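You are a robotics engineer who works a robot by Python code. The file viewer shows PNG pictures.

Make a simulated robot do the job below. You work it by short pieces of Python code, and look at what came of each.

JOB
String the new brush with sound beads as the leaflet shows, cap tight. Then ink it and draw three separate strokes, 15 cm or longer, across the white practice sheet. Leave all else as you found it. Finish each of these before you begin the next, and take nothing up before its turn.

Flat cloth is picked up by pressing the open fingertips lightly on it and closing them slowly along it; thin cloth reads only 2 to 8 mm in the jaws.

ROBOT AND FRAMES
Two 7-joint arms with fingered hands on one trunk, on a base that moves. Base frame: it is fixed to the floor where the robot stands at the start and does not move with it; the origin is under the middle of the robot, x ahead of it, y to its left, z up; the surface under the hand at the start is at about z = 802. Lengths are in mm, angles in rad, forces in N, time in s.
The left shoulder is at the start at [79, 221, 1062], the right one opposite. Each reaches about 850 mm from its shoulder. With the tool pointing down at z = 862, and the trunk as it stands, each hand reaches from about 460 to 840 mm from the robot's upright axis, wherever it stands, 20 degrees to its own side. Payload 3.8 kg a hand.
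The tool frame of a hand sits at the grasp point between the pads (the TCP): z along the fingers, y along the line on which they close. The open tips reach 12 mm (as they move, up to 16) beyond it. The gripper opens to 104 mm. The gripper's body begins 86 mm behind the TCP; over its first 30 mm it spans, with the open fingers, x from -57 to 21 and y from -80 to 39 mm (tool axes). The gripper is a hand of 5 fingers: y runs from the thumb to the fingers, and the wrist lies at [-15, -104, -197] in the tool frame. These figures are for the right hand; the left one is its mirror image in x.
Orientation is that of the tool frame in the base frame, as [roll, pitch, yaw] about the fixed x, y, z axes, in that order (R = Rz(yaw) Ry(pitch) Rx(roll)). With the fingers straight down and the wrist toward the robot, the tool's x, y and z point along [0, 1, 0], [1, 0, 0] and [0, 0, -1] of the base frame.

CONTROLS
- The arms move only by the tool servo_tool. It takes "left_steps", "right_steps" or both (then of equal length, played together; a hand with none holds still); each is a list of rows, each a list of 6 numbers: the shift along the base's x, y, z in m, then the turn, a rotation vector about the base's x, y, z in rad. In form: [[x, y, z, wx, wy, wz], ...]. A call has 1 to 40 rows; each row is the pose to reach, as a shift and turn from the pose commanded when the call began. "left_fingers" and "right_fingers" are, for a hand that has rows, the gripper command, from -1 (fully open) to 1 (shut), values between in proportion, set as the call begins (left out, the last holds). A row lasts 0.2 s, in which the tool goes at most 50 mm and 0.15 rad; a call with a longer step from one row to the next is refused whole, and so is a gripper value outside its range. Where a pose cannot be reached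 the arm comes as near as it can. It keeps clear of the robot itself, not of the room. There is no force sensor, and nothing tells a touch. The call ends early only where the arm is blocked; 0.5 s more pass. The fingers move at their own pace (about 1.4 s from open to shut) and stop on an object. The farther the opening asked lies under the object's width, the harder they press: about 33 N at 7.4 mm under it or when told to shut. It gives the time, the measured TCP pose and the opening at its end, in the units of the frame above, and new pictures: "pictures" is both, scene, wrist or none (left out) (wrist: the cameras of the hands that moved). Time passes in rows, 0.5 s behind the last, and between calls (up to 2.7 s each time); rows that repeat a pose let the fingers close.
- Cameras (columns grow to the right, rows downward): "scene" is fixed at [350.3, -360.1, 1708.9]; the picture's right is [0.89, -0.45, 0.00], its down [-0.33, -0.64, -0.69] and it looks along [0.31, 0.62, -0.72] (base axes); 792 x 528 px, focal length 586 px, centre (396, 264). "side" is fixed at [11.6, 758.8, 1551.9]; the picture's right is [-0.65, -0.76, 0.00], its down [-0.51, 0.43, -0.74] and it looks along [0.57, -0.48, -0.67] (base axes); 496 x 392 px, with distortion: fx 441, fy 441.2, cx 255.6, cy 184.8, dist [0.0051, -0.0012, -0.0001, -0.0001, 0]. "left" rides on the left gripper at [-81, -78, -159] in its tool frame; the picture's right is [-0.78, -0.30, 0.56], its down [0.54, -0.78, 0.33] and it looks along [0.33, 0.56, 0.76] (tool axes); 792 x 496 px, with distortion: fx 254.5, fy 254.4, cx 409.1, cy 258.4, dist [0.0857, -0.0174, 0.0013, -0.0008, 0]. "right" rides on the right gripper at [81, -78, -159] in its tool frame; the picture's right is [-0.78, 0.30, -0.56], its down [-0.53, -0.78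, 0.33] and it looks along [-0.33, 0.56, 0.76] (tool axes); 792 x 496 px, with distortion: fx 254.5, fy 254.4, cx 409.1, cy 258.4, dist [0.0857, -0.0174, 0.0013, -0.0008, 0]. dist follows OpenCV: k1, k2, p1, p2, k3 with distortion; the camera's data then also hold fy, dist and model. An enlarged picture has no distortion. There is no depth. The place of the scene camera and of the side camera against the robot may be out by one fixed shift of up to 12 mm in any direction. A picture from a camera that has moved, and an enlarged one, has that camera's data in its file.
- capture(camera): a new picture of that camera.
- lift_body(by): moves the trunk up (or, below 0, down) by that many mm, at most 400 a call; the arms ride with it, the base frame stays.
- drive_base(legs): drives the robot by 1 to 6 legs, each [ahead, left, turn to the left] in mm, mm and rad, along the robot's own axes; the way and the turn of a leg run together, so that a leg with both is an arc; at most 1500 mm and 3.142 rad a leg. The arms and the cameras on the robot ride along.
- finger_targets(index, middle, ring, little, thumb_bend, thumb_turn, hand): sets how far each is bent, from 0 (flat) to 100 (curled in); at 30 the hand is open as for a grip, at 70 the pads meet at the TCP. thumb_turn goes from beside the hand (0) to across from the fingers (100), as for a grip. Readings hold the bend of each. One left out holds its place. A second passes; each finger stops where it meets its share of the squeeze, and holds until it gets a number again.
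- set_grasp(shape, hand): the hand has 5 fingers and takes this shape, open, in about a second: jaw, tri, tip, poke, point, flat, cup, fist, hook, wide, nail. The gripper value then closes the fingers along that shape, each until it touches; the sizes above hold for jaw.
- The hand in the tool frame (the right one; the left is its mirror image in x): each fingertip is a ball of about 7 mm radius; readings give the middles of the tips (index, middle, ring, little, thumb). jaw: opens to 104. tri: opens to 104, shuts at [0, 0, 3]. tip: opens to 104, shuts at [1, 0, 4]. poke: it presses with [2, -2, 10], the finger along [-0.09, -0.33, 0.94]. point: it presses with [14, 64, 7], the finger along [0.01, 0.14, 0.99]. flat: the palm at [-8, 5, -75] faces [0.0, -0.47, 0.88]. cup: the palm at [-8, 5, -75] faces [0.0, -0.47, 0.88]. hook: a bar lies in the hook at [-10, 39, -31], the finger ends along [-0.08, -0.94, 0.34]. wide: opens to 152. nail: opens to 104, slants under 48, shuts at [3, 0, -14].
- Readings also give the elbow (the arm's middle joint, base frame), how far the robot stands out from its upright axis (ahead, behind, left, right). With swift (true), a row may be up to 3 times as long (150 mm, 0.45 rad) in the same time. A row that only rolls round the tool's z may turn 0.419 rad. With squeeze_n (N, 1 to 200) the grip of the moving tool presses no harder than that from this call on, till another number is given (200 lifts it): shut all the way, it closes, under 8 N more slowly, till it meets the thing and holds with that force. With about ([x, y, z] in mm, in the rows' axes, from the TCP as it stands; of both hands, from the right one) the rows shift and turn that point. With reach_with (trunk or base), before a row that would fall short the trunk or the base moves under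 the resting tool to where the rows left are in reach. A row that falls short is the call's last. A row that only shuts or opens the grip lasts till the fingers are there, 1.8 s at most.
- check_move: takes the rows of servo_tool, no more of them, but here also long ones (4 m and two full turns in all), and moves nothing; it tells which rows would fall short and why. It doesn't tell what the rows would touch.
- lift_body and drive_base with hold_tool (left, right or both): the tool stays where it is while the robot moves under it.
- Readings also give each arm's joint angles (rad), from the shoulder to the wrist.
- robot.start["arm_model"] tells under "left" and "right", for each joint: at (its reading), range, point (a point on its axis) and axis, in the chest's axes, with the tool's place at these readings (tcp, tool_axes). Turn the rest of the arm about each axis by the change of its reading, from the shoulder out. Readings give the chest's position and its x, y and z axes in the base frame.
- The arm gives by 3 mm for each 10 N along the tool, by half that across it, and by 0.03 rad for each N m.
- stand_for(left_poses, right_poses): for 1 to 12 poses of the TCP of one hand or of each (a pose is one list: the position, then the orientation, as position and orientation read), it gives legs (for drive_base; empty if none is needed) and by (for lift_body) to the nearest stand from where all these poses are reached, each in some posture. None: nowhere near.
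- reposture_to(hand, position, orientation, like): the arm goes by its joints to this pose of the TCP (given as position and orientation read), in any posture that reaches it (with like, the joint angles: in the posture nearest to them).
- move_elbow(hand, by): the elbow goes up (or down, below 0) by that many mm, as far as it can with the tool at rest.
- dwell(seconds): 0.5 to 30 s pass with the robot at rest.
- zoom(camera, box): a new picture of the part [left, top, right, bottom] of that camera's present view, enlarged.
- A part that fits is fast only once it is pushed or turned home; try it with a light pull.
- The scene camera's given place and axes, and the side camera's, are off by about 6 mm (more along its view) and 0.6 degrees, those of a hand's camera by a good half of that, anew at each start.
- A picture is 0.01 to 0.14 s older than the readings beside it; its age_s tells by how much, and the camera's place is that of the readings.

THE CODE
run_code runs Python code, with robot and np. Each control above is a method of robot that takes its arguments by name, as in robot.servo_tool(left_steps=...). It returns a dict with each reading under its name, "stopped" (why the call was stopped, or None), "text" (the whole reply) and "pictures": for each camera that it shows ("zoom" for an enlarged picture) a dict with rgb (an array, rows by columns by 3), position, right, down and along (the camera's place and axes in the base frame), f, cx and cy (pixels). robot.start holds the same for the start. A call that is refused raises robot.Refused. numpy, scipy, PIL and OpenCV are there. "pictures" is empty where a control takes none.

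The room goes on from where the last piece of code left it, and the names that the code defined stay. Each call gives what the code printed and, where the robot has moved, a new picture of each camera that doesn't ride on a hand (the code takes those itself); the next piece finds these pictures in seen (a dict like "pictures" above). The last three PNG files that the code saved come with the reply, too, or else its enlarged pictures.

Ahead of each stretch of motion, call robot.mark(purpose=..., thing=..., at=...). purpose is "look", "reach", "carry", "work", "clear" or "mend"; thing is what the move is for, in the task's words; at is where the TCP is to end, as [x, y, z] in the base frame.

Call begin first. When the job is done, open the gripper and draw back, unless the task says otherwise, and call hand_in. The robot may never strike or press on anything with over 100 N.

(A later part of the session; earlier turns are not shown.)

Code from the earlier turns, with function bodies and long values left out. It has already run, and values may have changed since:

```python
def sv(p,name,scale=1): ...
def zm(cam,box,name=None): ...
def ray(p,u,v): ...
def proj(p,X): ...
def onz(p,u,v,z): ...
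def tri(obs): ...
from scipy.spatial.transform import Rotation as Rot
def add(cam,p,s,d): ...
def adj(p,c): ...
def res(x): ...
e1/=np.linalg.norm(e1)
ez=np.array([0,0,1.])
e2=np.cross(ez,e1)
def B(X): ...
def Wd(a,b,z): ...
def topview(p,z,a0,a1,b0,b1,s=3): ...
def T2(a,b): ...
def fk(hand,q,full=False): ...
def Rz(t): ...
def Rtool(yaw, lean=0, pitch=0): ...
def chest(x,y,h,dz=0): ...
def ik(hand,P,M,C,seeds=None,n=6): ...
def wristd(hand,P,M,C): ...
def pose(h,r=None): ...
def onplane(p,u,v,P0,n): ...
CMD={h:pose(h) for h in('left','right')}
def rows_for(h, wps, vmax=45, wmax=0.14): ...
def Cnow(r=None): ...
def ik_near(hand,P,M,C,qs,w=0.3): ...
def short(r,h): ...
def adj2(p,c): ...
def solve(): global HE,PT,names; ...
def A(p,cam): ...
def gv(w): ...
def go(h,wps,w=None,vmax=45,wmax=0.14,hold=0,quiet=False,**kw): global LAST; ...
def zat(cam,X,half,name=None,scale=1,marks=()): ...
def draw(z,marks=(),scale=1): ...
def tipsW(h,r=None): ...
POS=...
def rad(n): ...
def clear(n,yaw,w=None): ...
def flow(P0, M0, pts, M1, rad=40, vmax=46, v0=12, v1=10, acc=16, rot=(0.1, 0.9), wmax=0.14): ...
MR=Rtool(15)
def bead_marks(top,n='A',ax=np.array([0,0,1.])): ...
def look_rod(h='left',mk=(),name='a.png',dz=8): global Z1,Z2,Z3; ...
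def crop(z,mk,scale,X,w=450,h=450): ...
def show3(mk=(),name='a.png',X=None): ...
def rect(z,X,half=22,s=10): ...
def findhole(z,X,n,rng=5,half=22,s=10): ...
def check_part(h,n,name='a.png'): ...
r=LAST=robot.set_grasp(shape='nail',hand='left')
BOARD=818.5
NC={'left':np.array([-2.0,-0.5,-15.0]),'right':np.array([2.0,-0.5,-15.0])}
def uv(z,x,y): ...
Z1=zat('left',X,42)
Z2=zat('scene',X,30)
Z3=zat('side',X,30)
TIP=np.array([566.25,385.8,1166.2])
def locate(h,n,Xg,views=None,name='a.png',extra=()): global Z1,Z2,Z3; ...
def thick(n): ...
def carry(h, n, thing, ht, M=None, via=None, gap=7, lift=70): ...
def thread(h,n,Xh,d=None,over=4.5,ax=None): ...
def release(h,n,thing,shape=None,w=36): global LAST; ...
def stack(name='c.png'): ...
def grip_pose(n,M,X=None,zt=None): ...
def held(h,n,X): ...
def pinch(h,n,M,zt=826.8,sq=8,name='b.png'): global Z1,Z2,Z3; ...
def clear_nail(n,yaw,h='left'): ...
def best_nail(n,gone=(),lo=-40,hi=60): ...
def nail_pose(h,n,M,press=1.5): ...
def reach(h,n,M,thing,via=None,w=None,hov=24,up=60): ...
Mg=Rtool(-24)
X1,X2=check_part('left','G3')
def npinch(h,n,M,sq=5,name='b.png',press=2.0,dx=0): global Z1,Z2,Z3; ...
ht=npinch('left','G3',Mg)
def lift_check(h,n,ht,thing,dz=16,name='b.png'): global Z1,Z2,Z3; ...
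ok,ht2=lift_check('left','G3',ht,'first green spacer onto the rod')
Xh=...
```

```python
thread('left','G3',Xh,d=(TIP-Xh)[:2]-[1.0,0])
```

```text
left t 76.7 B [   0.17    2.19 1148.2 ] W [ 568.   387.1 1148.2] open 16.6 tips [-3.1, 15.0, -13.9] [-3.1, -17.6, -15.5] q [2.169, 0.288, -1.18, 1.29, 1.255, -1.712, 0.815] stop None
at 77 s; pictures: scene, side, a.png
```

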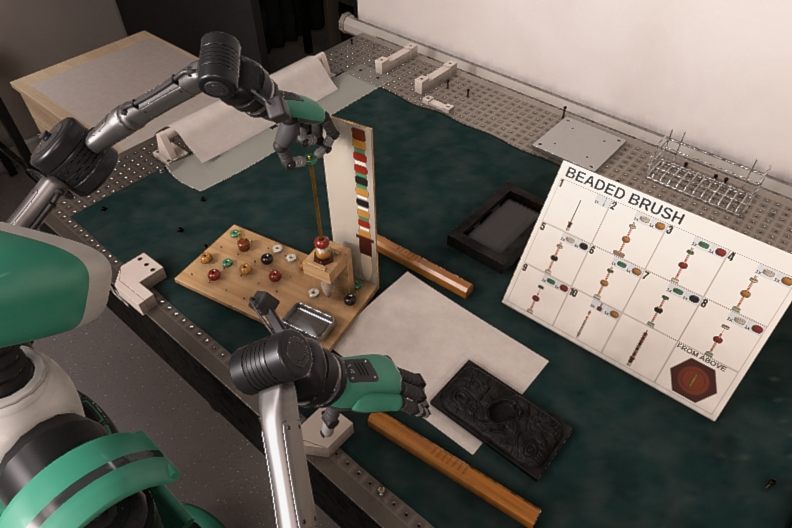

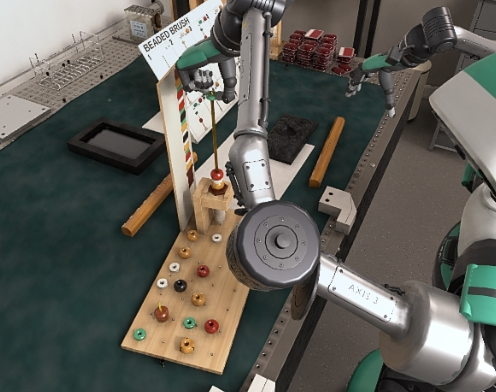

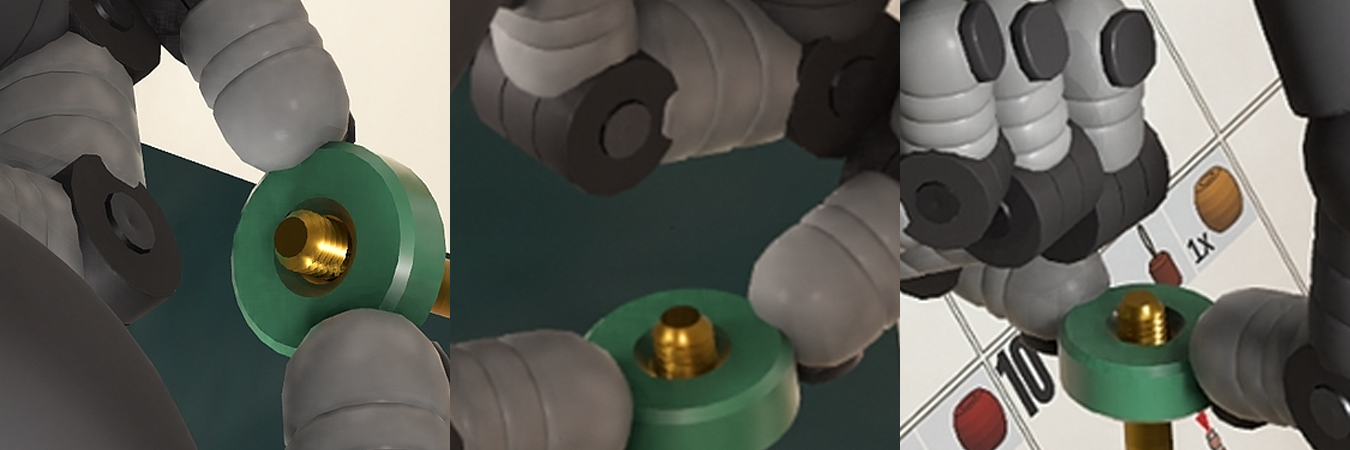

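```python
release('left','G3','first green spacer','tip')
stack()
print([(y,round(clear('A3',y),1)) for y in range(-30,50,5)])
Mg=Rtool(-13)
reach('left','A3',Mg,'second amber bead',w=37,via=[CMD['left'][0]+MR[:,0]*60-15*e2+[0,0,8]],up=120)
X1,X2=check_part('left','A3')
```

```text
[(-30, np.float64(5.2)), (-25, np.float64(7.7)), (-20, np.float64(10.1)), (-15, np.float64(11.4)), (-10, np.float64(8.9)), (-5, np.float64(6.4)), (0, np.float64(4.1)), (5, np.float64(2.1)), (10, np.float64(0.4)), (15, np.float64(-0.6)), (20, np.float64(-0.6)), (25, np.float64(0.2)), (30, np.float64(1.8)), (35, np.float64(3.8)), (40, np.float64(6.1)), (45, np.float64(8.5))]
left t 80.4 B [-93.56  47.14 854.3 ] W [551.9 489.8 854.3] open 37.0 tips [0.1, 26.3, 4.0] [0.4, -25.0, 3.5] q [1.531, 0.78, -1.236, 1.663, 1.229, -1.086, 0.246] stop None
A3 hand cam shift [-0.1  0.4  0. ] 1.3  scene [-0.4  0.3  0. ] 0.79
at 80 s; pictures: scene, side, c.png, a.png
```

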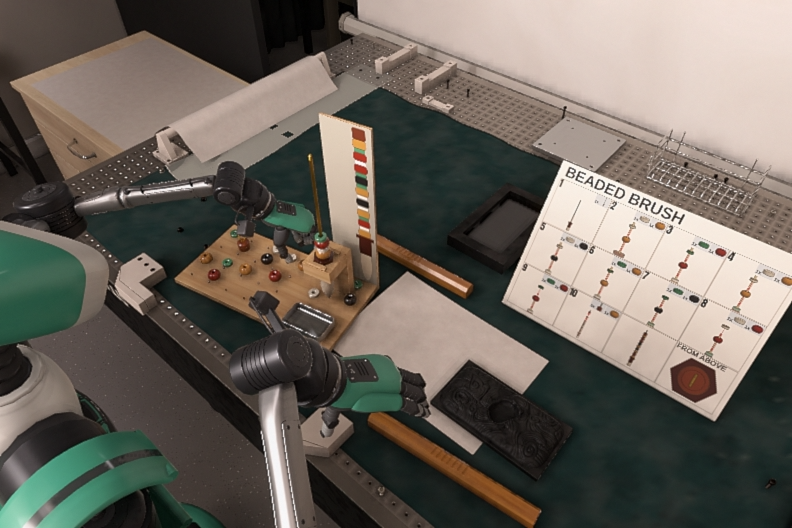

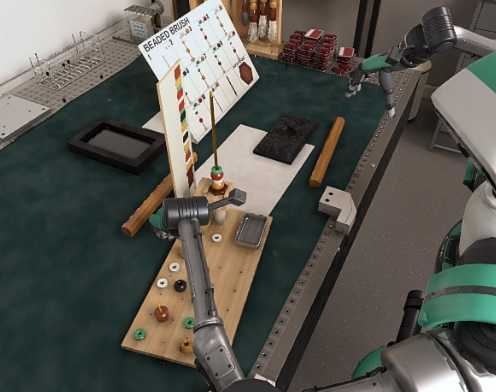

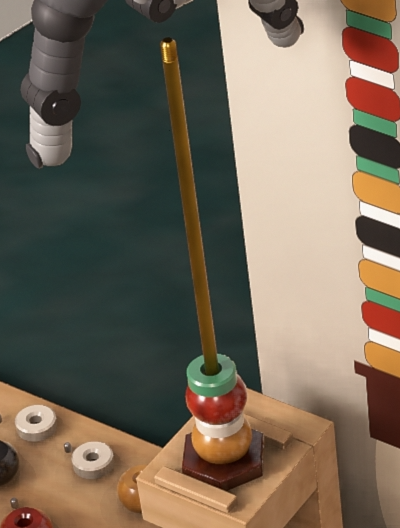

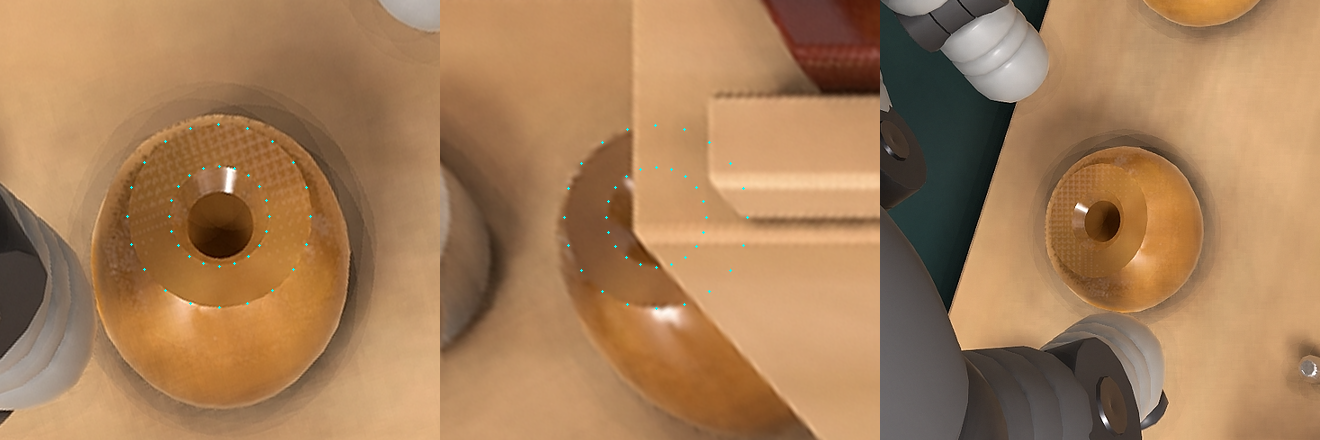

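```python
POS['A3']=X1
ht=pinch('left','A3',Mg)
if 21<LAST['left_opening']<26.5 and abs(ht[0])<2.2:
    Xh,ax=carry('left','A3','second amber bead onto the rod',ht+[0.4,-0.9,1.0])
```

```text
down [-1.7   0.89  0.  ]
left t 82.8 B [-95.36  49.46 830.2 ] W [552.8 492.6 830.2] open 23.6 tips [0.2, 19.4, 3.8] [0.1, -16.8, 3.1] q [1.489, 0.777, -1.248, 1.648, 1.199, -1.04, 0.239] stop None
in tool [ 0.84  2.62 -4.52] 1.38
left t 86.0 B [   0.86   -1.93 1185.2 ] W [ 565.   384.2 1185.2] open 23.5 tips [-0.6, 19.5, 3.7] [0.1, -16.8, 3.1] q [2.225, 0.229, -1.152, 1.173, 1.26, -1.754, 0.763] stop None
hole-tip [-3.41 -2.   24.06] [0.11, 0.11] all [-2.55 -2.11 24.08] [1.29, 0.93, 0.45] tool [ 0.2  -2.19 -5.06] axis [0. 0. 1.] arm err [ 0.09  0.04 -0.88]
at 86 s; pictures: scene, side, b.png, a.png
```

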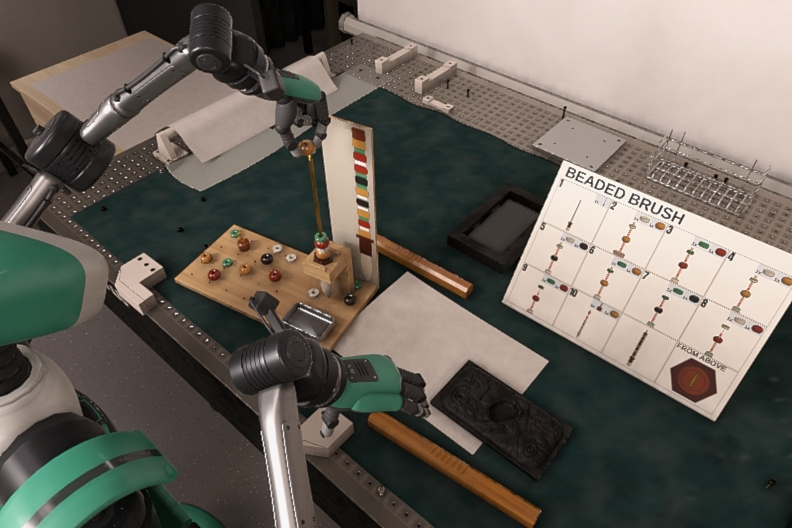

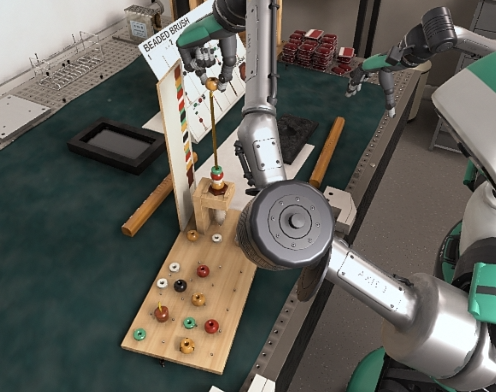

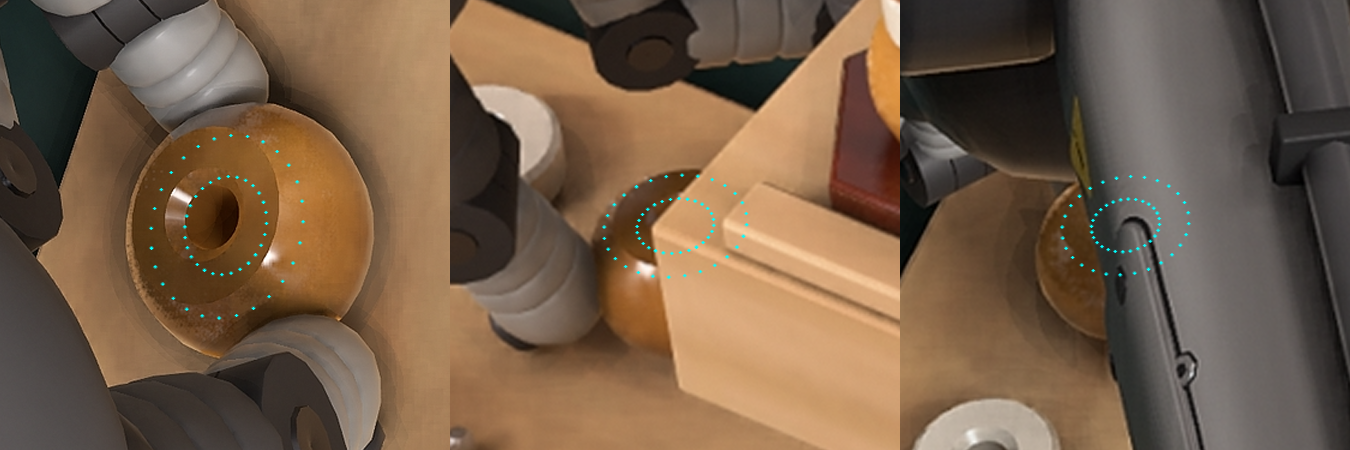

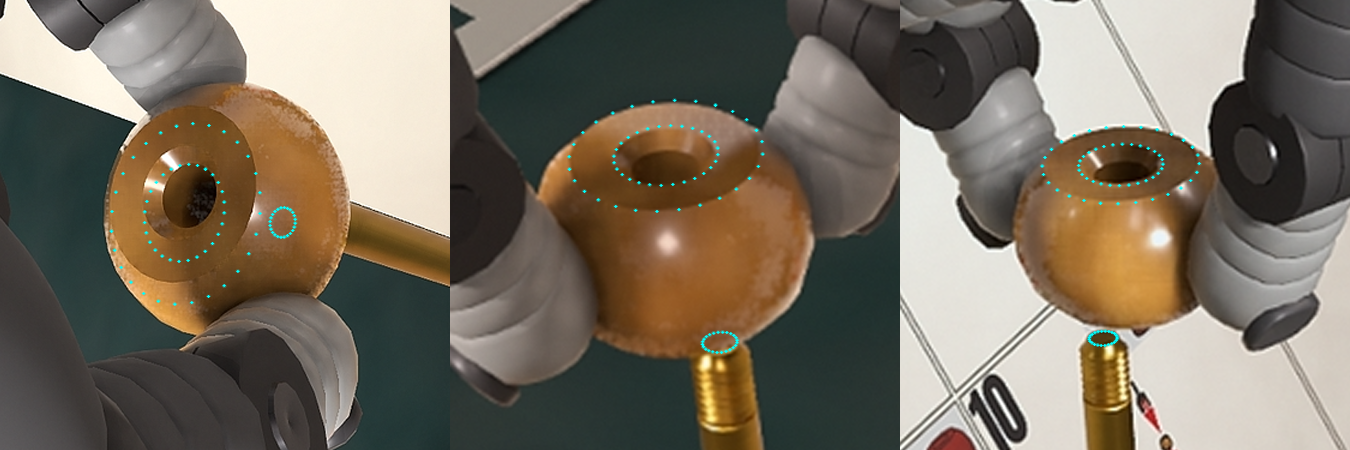

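```python
HT={('left','tip'):np.array([0.2,-2.7,-4.4]),('left','nail'):np.array([-0.8,-3.1,-13.0])}
thread('left','A3',Xh,d=(TIP-Xh)[:2]-[0.7,0],over=3)
```

```text
left t 88.0 B [   0.32    1.35 1157.7 ] W [ 567.4  386.5 1157.7] open 23.5 tips [-0.6, 19.5, 3.7] [0.1, -16.8, 3.1] q [2.164, 0.265, -1.161, 1.257, 1.237, -1.728, 0.799] stop None
at 88 s; pictures: scene, side, a.png
```

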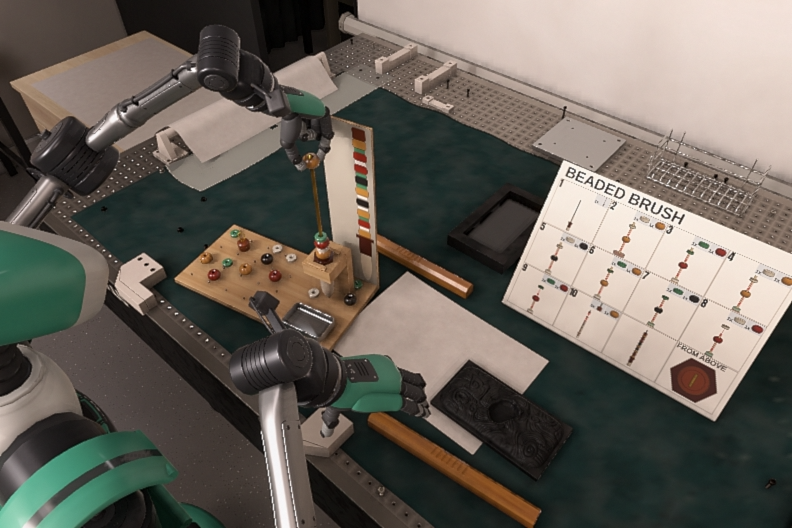

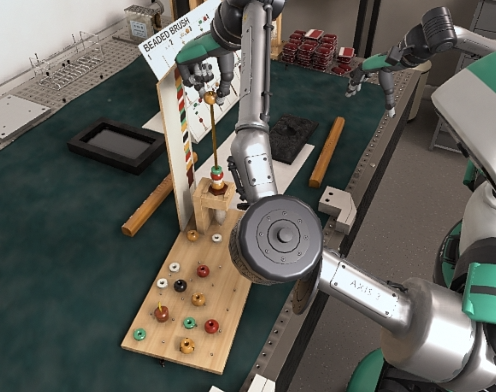

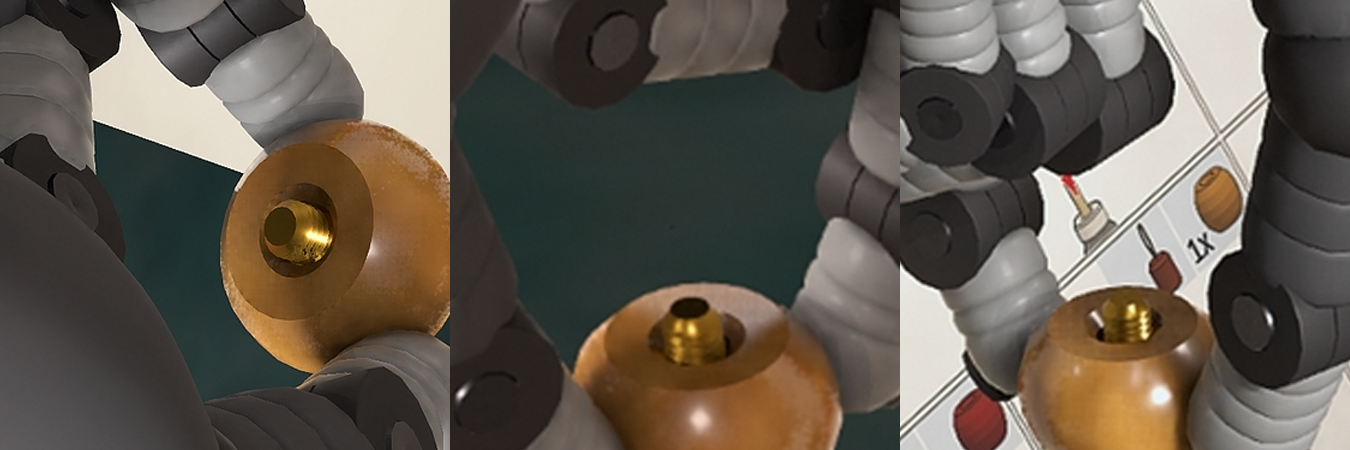

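```python
release('left','A3','second amber bead','nail')
stack()
Mg=Rtool(-4)
reach('left','W2',Mg,'second white spacer',w=31,hov=26)
X1,X2=check_part('left','W2')
```

```text
left t 93.0 B [-177.27   64.67  835.9 ] W [518.9 568.7 835.9] open 30.7 tips [-2.0, 23.0, -14.1] [-1.9, -22.5, -14.5] q [1.487, 0.969, -1.23, 1.714, 1.218, -1.038, 0.291] stop None
W2 hand cam shift [-0.5  1.6  0. ] 1.12  scene [-0.6  0.5  0. ] 1.16
at 93 s; pictures: scene, side, c.png, a.png
```

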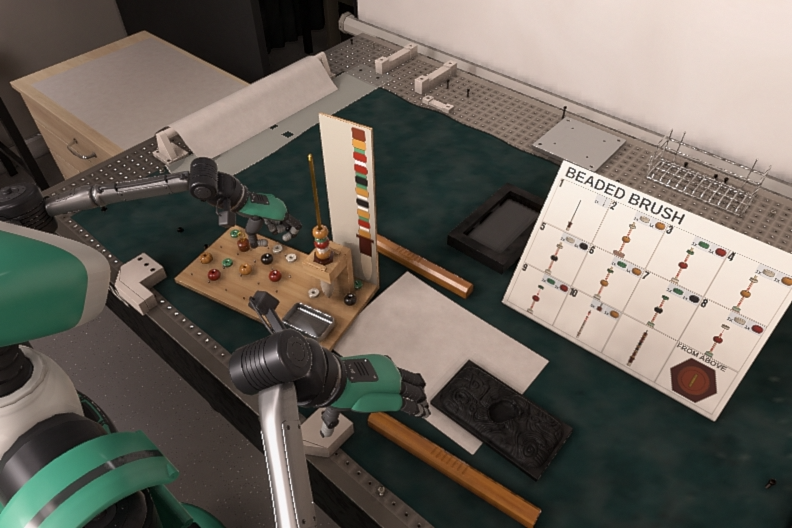

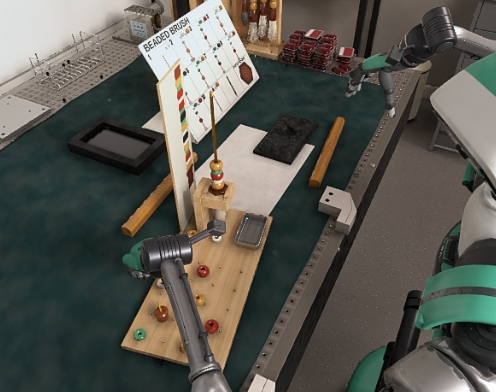

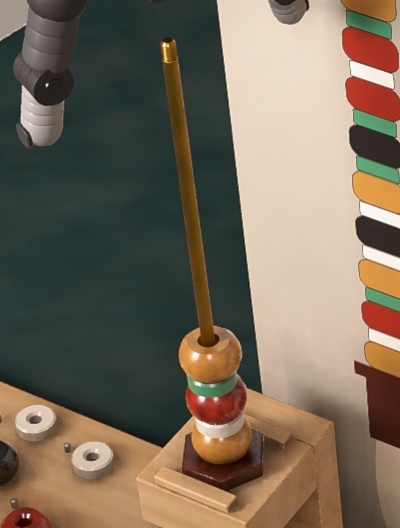

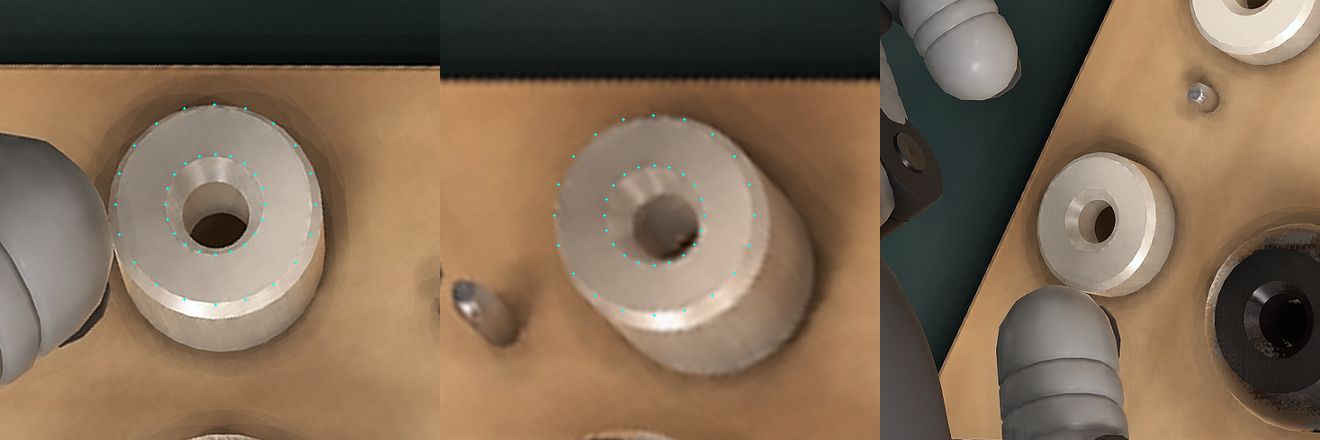

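```python
POS['W2']=X1-0.8*Mg[:,1]
ht=npinch('left','W2',Mg,name='c.png')
if 14.5<LAST['left_opening']<20 and abs(ht[0]+2)<2.5:
    ok,ht2=lift_check('left','W2',ht,'second white spacer onto the rod')
    if ok: Xh,ax=carry('left','W2','second white spacer onto the rod',HT['left','nail'],lift=50)
```

```text
down [-2.07  0.65  1.5 ]
left t 95.5 B [-179.1    66.42  811.1 ] W [519.3 571.2 811.1] open 15.9 tips [-2.7, 14.2, -13.1] [-3.6, -17.0, -14.6] q [1.443, 0.965, -1.243, 1.696, 1.19, -0.99, 0.288] stop None
in tool [ -3.67  -0.97 -14.36] 1.19
left t 96.3 B [-177.97   68.06  825.8 ] W [521.3 571.2 825.8] open 15.8 tips [-2.7, 14.2, -13.1] [-3.6, -17.0, -14.6] q [1.487, 0.969, -1.257, 1.702, 1.216, -1.009, 0.288] stop None
after lift [ -1.69  -1.52 -13.99] 1.27 2.1
left t 99.3 B [   2.37    0.8  1167.3 ] W [ 568.1  384.5 1167.3] open 15.4 tips [-2.7, 14.2, -13.1] [-3.6, -17.0, -14.6] q [2.182, 0.25, -1.157, 1.22, 1.246, -1.733, 0.785] stop None
hole-tip [-1.14 -3.9  13.28] [0.1, 0.1] all [-0.03 -3.79 13.44] [1.9, 1.19, 0.82] tool [ -1.72  -3.59 -12.18] axis [-0.07 -0.03  1.  ] arm err [-0.94 -2.88  0.1 ]
at 99 s; pictures: scene, side, c.png, b.png, a.png
```

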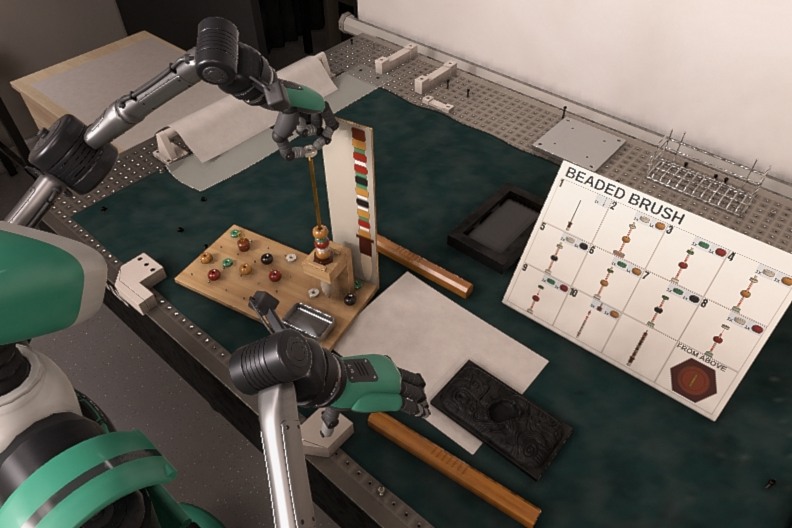

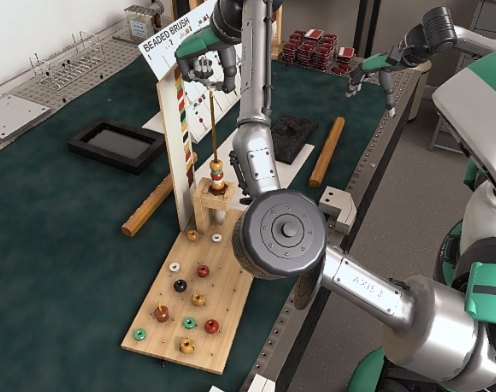

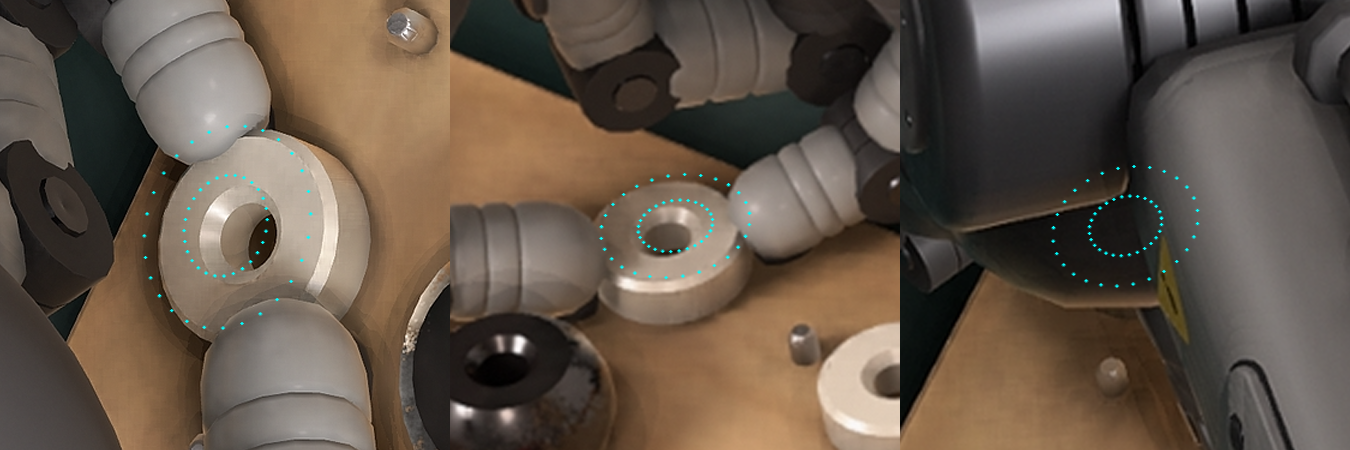

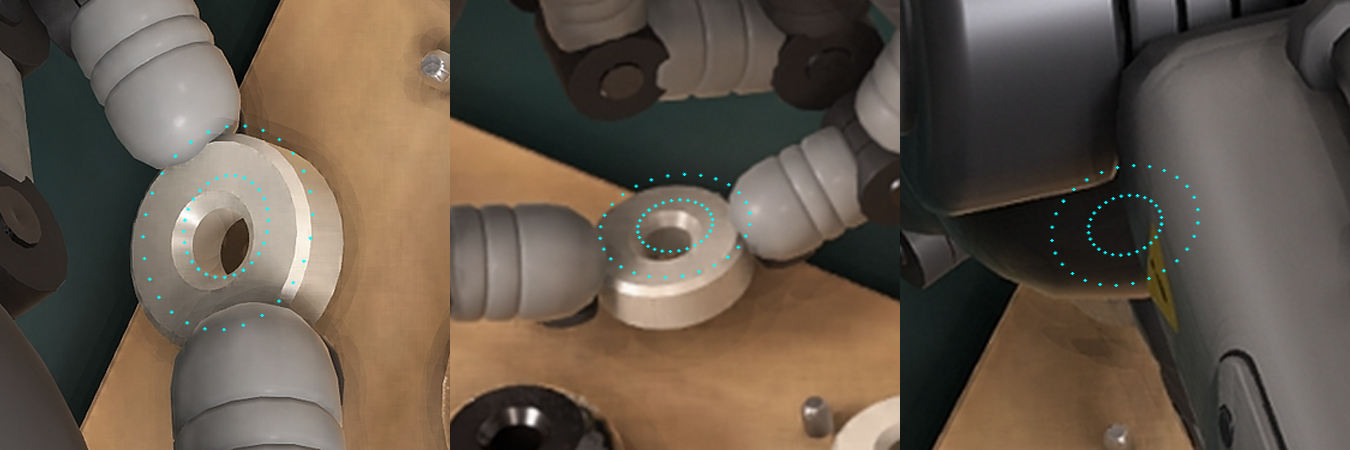

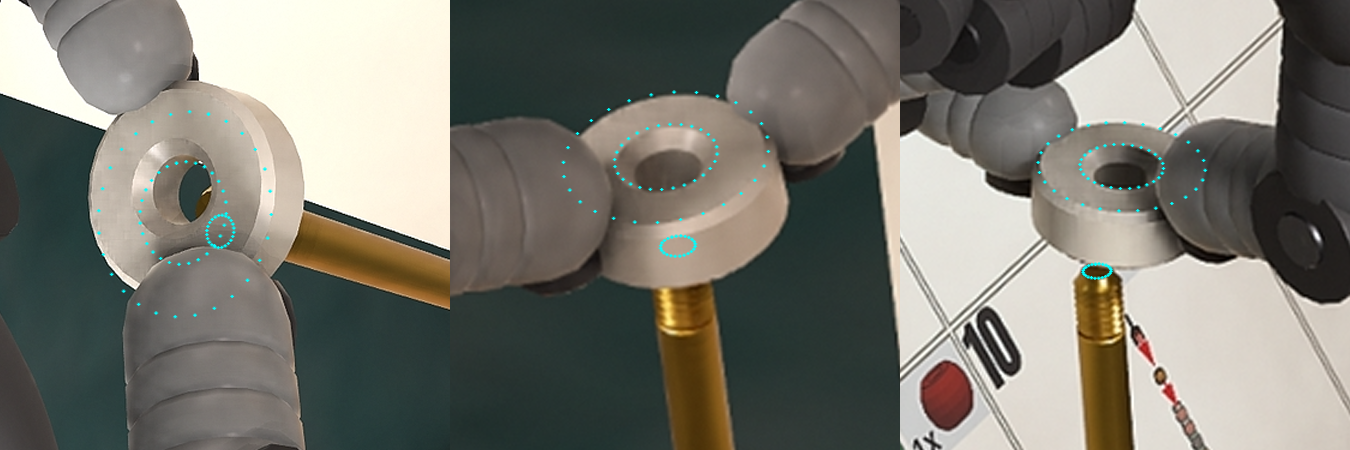

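```python
def centre(h,n,Xh,ax=None,k=0.8,gap=4,views=None):
    P0,M=CMD[h]; P,Mm=pose(h); err=P-P0; ht=Mm.T@(Xh-P)
    M2=M
    if ax is not None:
        rv=np.cross(ax,ez); M2=Rot.from_rotvec(rv).as_matrix()@M
    tgt=TIP+[0,0,thick(n)+gap]
    Pn=tgt-M2@ht-(1-k)*err
    go(h,[(Pn,M2,4)],hold=1)
    P,Mm=pose(h); return locate(h,n,P+Mm@ht,views=views)
Xh,ax=centre('left','W2',Xh,ax=np.array([-0.06,-0.02,1]))
```

```text
left t 100.1 B [   0.81    2.23 1165.4 ] W [ 568.4  386.6 1165.4] open 15.5 tips [-3.2, 14.4, -14.1] [-3.1, -17.6, -13.7] q [2.187, 0.216, -1.154, 1.134, 1.272, -1.761, 0.745] stop None
hole-tip [ 0.91 -1.67 10.74] [0.19, 0.19] all [ 1.35 -1.42 10.85] [0.9, 0.63, 0.34] tool [ -2.08  -2.59 -11.4 ] axis [-0.03 -0.03  1.  ] arm err [-0.32 -2.12  0.61]
at 100 s; pictures: scene, side, a.png
```

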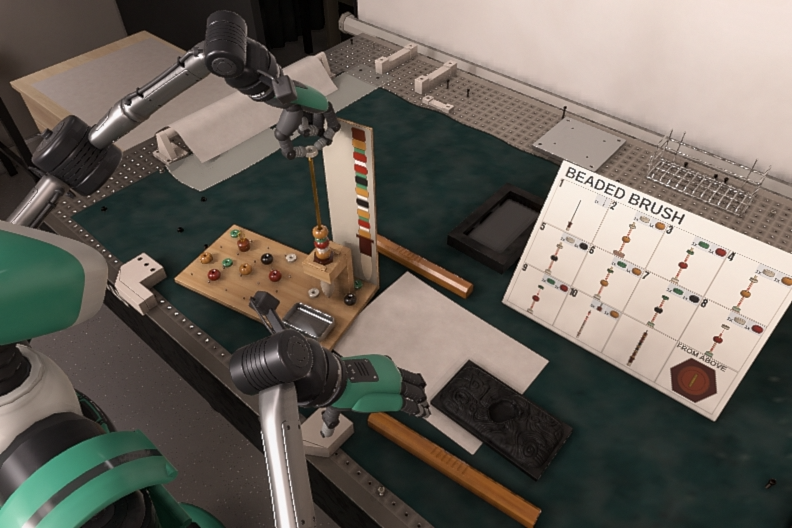

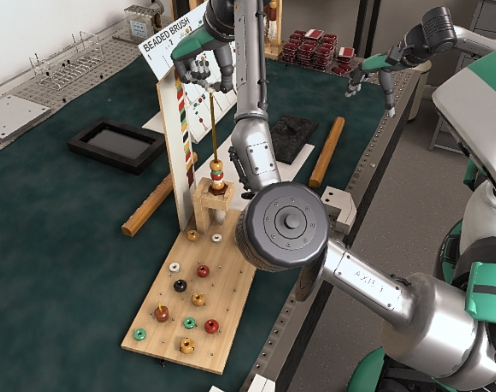

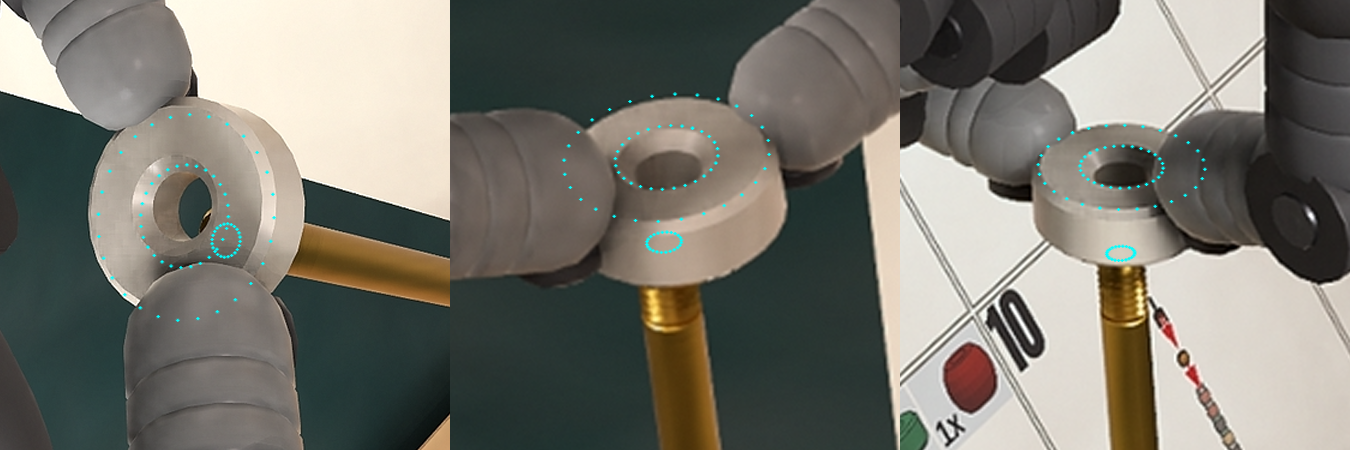

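```python
P0,M=CMD['left']; dxy=np.array([-1.4,0.9,0])
go('left',[(P0+dxy+[0,0,-1.5],M,5),(P0+dxy+[0,0,-7.5],M,3),(P0+dxy+[0,0,-15],M,4)])
look_rod('left',dz=0)
```

```text
left t 101.7 B [  -1.99    4.52 1149.5 ] W [ 568.7  390.2 1149.5] open 15.5 tips [-3.2, 14.4, -14.1] [-3.1, -17.6, -13.7] q [2.152, 0.248, -1.155, 1.199, 1.264, -1.751, 0.77] stop None
at 102 s; pictures: scene, side, a.png
```

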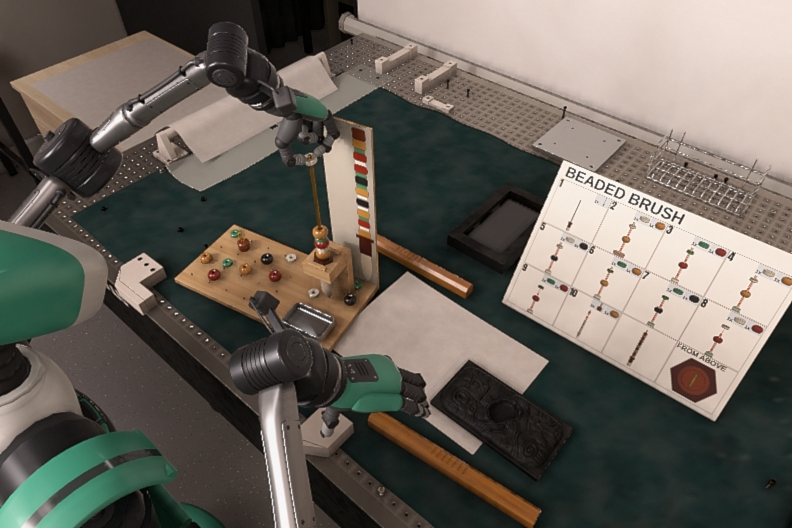

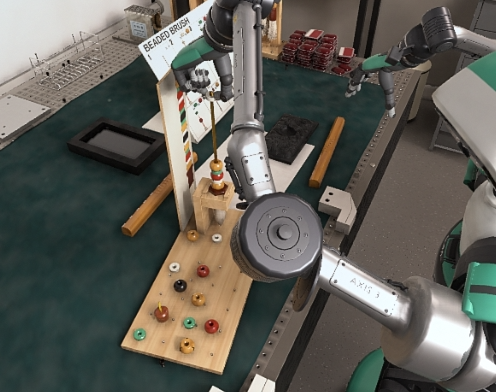

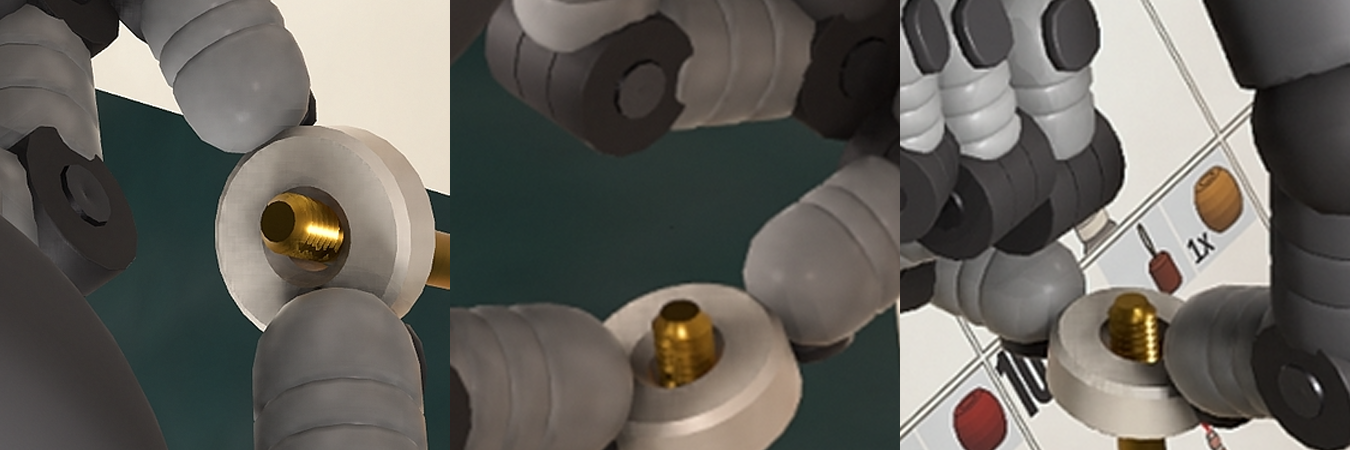

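```python
release('left','W2','second white spacer','tip')
stack()
cl=[(y,round(float(clear('K1',y)),1)) for y in range(-30,50,4)]; print(cl)
yb=max([c for c in cl if -20<=c[0]<=40],key=lambda c:c[1])[0]
Mg=Rtool(yb)
reach('left','K1',Mg,'first black bead',w=36,hov=26)
X1,X2=check_part('left','K1')
```

```text
[(-30, -6.6), (-26, -8.4), (-22, -8.0), (-18, -6.2), (-14, -4.4), (-10, -2.5), (-6, -0.7), (-2, 0.9), (2, 0.1), (6, -0.4), (10, -0.5), (14, -0.3), (18, 0.2), (22, 1.1), (26, 2.2), (30, 3.5), (34, 5.1), (38, 6.7), (42, 8.5), (46, 9.0)]
left t 106.4 B [-171.81   28.5   855.4 ] W [492.2 543.7 855.4] open 37.1 tips [0.3, 25.2, 4.6] [0.5, -26.5, 3.3] q [1.648, 0.916, -1.4, 1.943, 0.869, -1.457, 1.3] stop None
K1 hand cam shift [ 0.4 -0.1  0. ] 1.48  scene [0.  0.4 0. ] 1.46
at 106 s; pictures: scene, side, c.png, a.png
```

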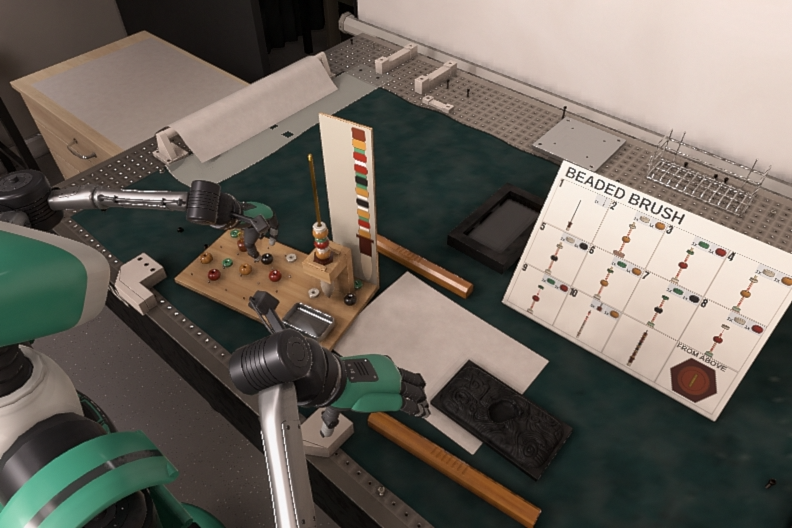

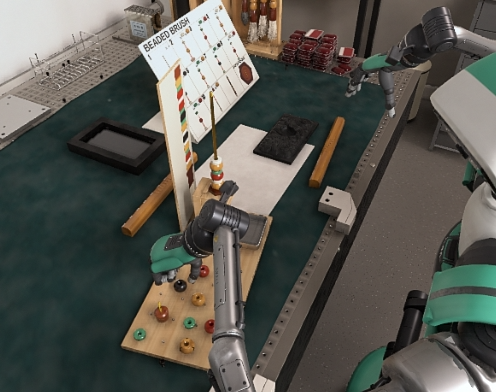

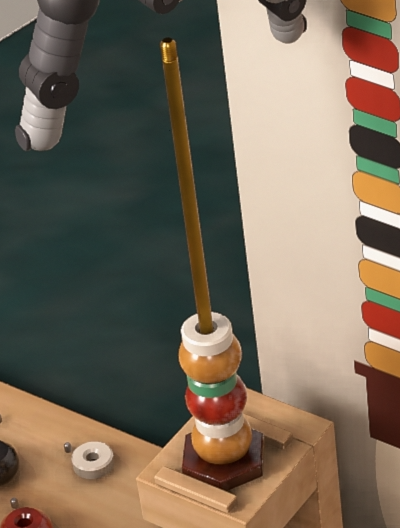

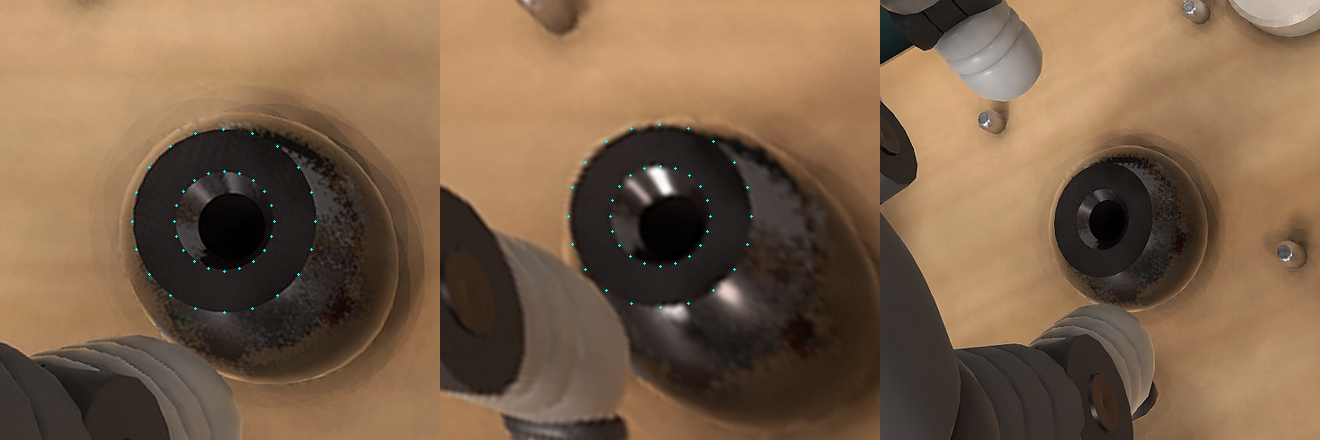

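```python
def carry(h,n,thing,ht,M=None,via=None,gap=6,lift=70,views=None):
    M=MR if M is None else M; P0,M0=CMD[h]
    Ph=TIP+[0,0,gap+thick(n)]-M@ht
    robot.mark(purpose='carry',thing=thing,at=[float(x) for x in Ph-[0,0,gap+thick(n)+4]])
    s=-1 if h=='left' else 1
    pts=([P0+[0,0,lift]] if via is None else via)+[Ph+s*70*e1-20*e2+[0,0,14],Ph]
    wp=flow(P0,M0,pts,M,rad=[50]*(len(pts)-2)+[30],v0=9,v1=3,acc=12)
    c=robot.check_move(**{h+'_steps':rows_for(h,wp)})['text']
    if not c.startswith('every'): print(c); return
    go(h,wp)
    P,Mm=pose(h); return locate(h,n,P+Mm@ht,views=views)
POS['K1']=X1
ht=pinch('left','K1',Mg)
if 21<LAST['left_opening']<26.5 and abs(ht[0])<2.2:
    Xh,ax=carry('left','K1','first black bead onto the rod',HT['left','tip'])
```

```text
down [-0.25 -0.11  0.1 ]
left t 109.3 B [-174.38   26.88  830.5 ] W [489.4 544.9 830.5] open 22.5 tips [-0.2, 17.2, 4.4] [0.5, -19.1, 2.9] q [1.6, 0.923, -1.417, 1.944, 0.82, -1.421, 1.321] stop None
in tool [-0.18 -1.89 -4.28] 1.47
left t 112.6 B [   0.09    2.25 1182.8 ] W [ 568.   387.2 1182.8] open 22.4 tips [-0.2, 17.2, 4.4] [0.5, -19.1, 2.9] q [2.236, 0.23, -1.157, 1.159, 1.269, -1.744, 0.754] stop None
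hole-tip [-1.93 -0.64 19.38] [0.08, 0.08] all [-1.37 -0.34 19.55] [1.18, 0.67, 0.56] tool [-1.01 -4.09 -2.77] axis [-0.07 -0.03  1.  ] arm err [-0.91  0.89 -1.4 ]
at 113 s; pictures: scene, side, b.png, a.png
```

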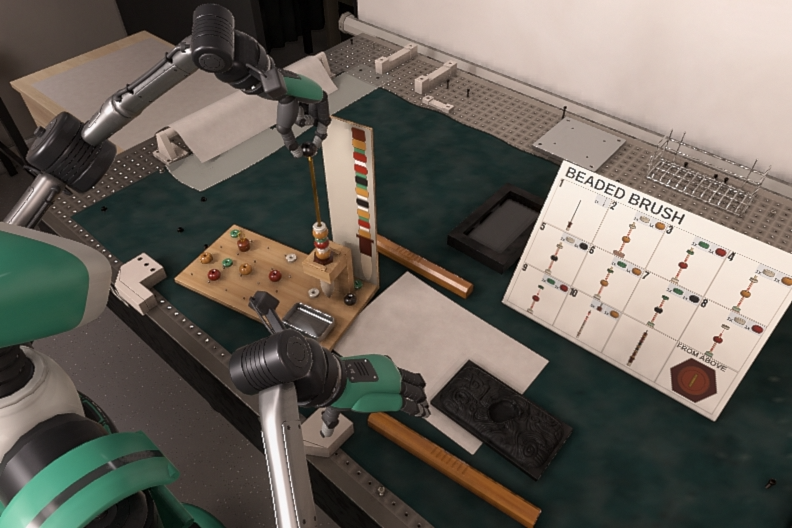

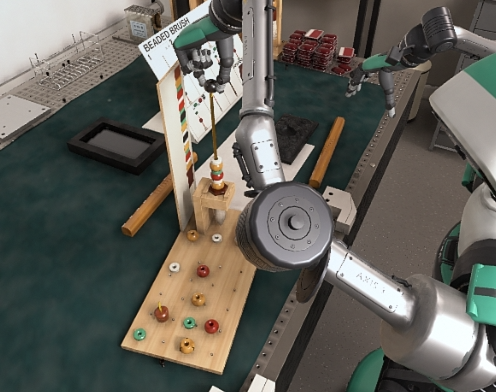

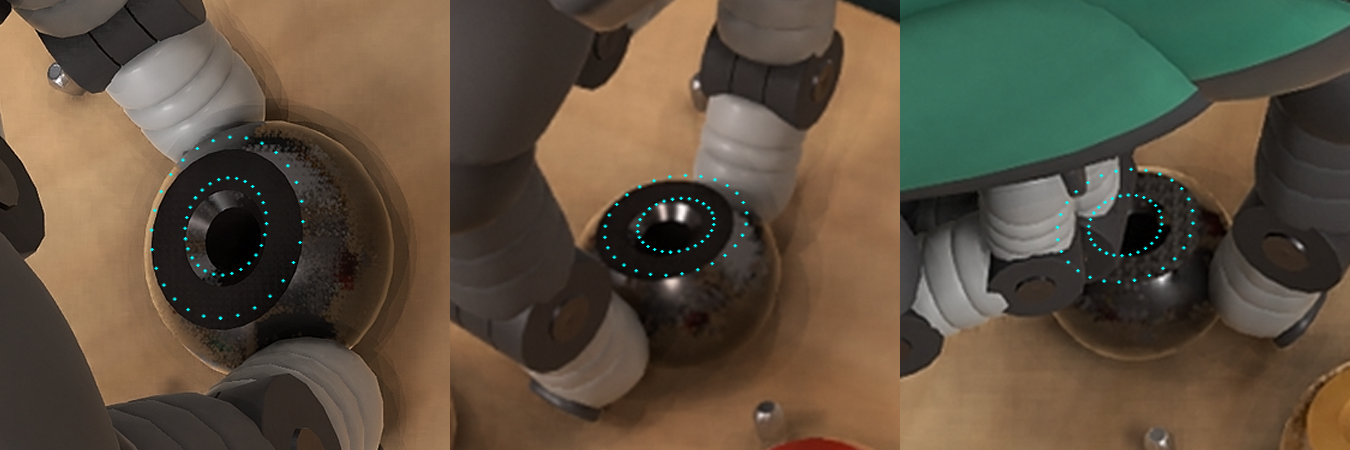

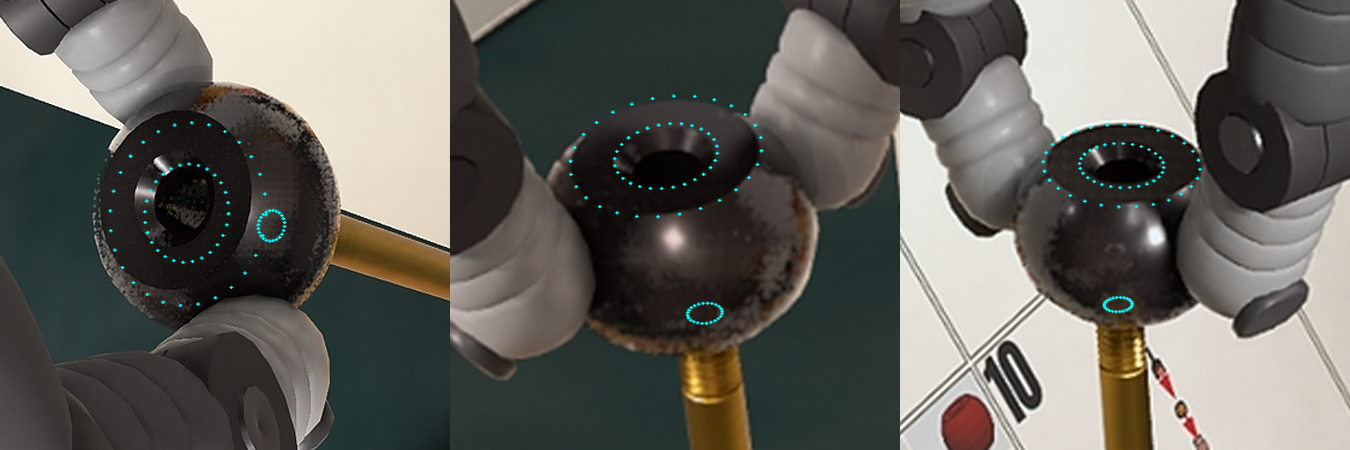

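```python
P0,M=CMD['left']
go('left',[(P0+[-0.1,0.5,-1],M,5),(P0+[-0.1,0.5,-9],M,3),(P0+[0.3,0.9,-23.5],M,4)])
look_rod('left',dz=0)
```

```text
left t 114.6 B [   2.21    2.85 1161.4 ] W [ 569.7  385.8 1161.4] open 22.4 tips [-0.2, 17.2, 4.4] [0.5, -19.1, 2.9] q [2.187, 0.262, -1.164, 1.237, 1.253, -1.726, 0.792] stop None
at 115 s; pictures: scene, side, a.png
```

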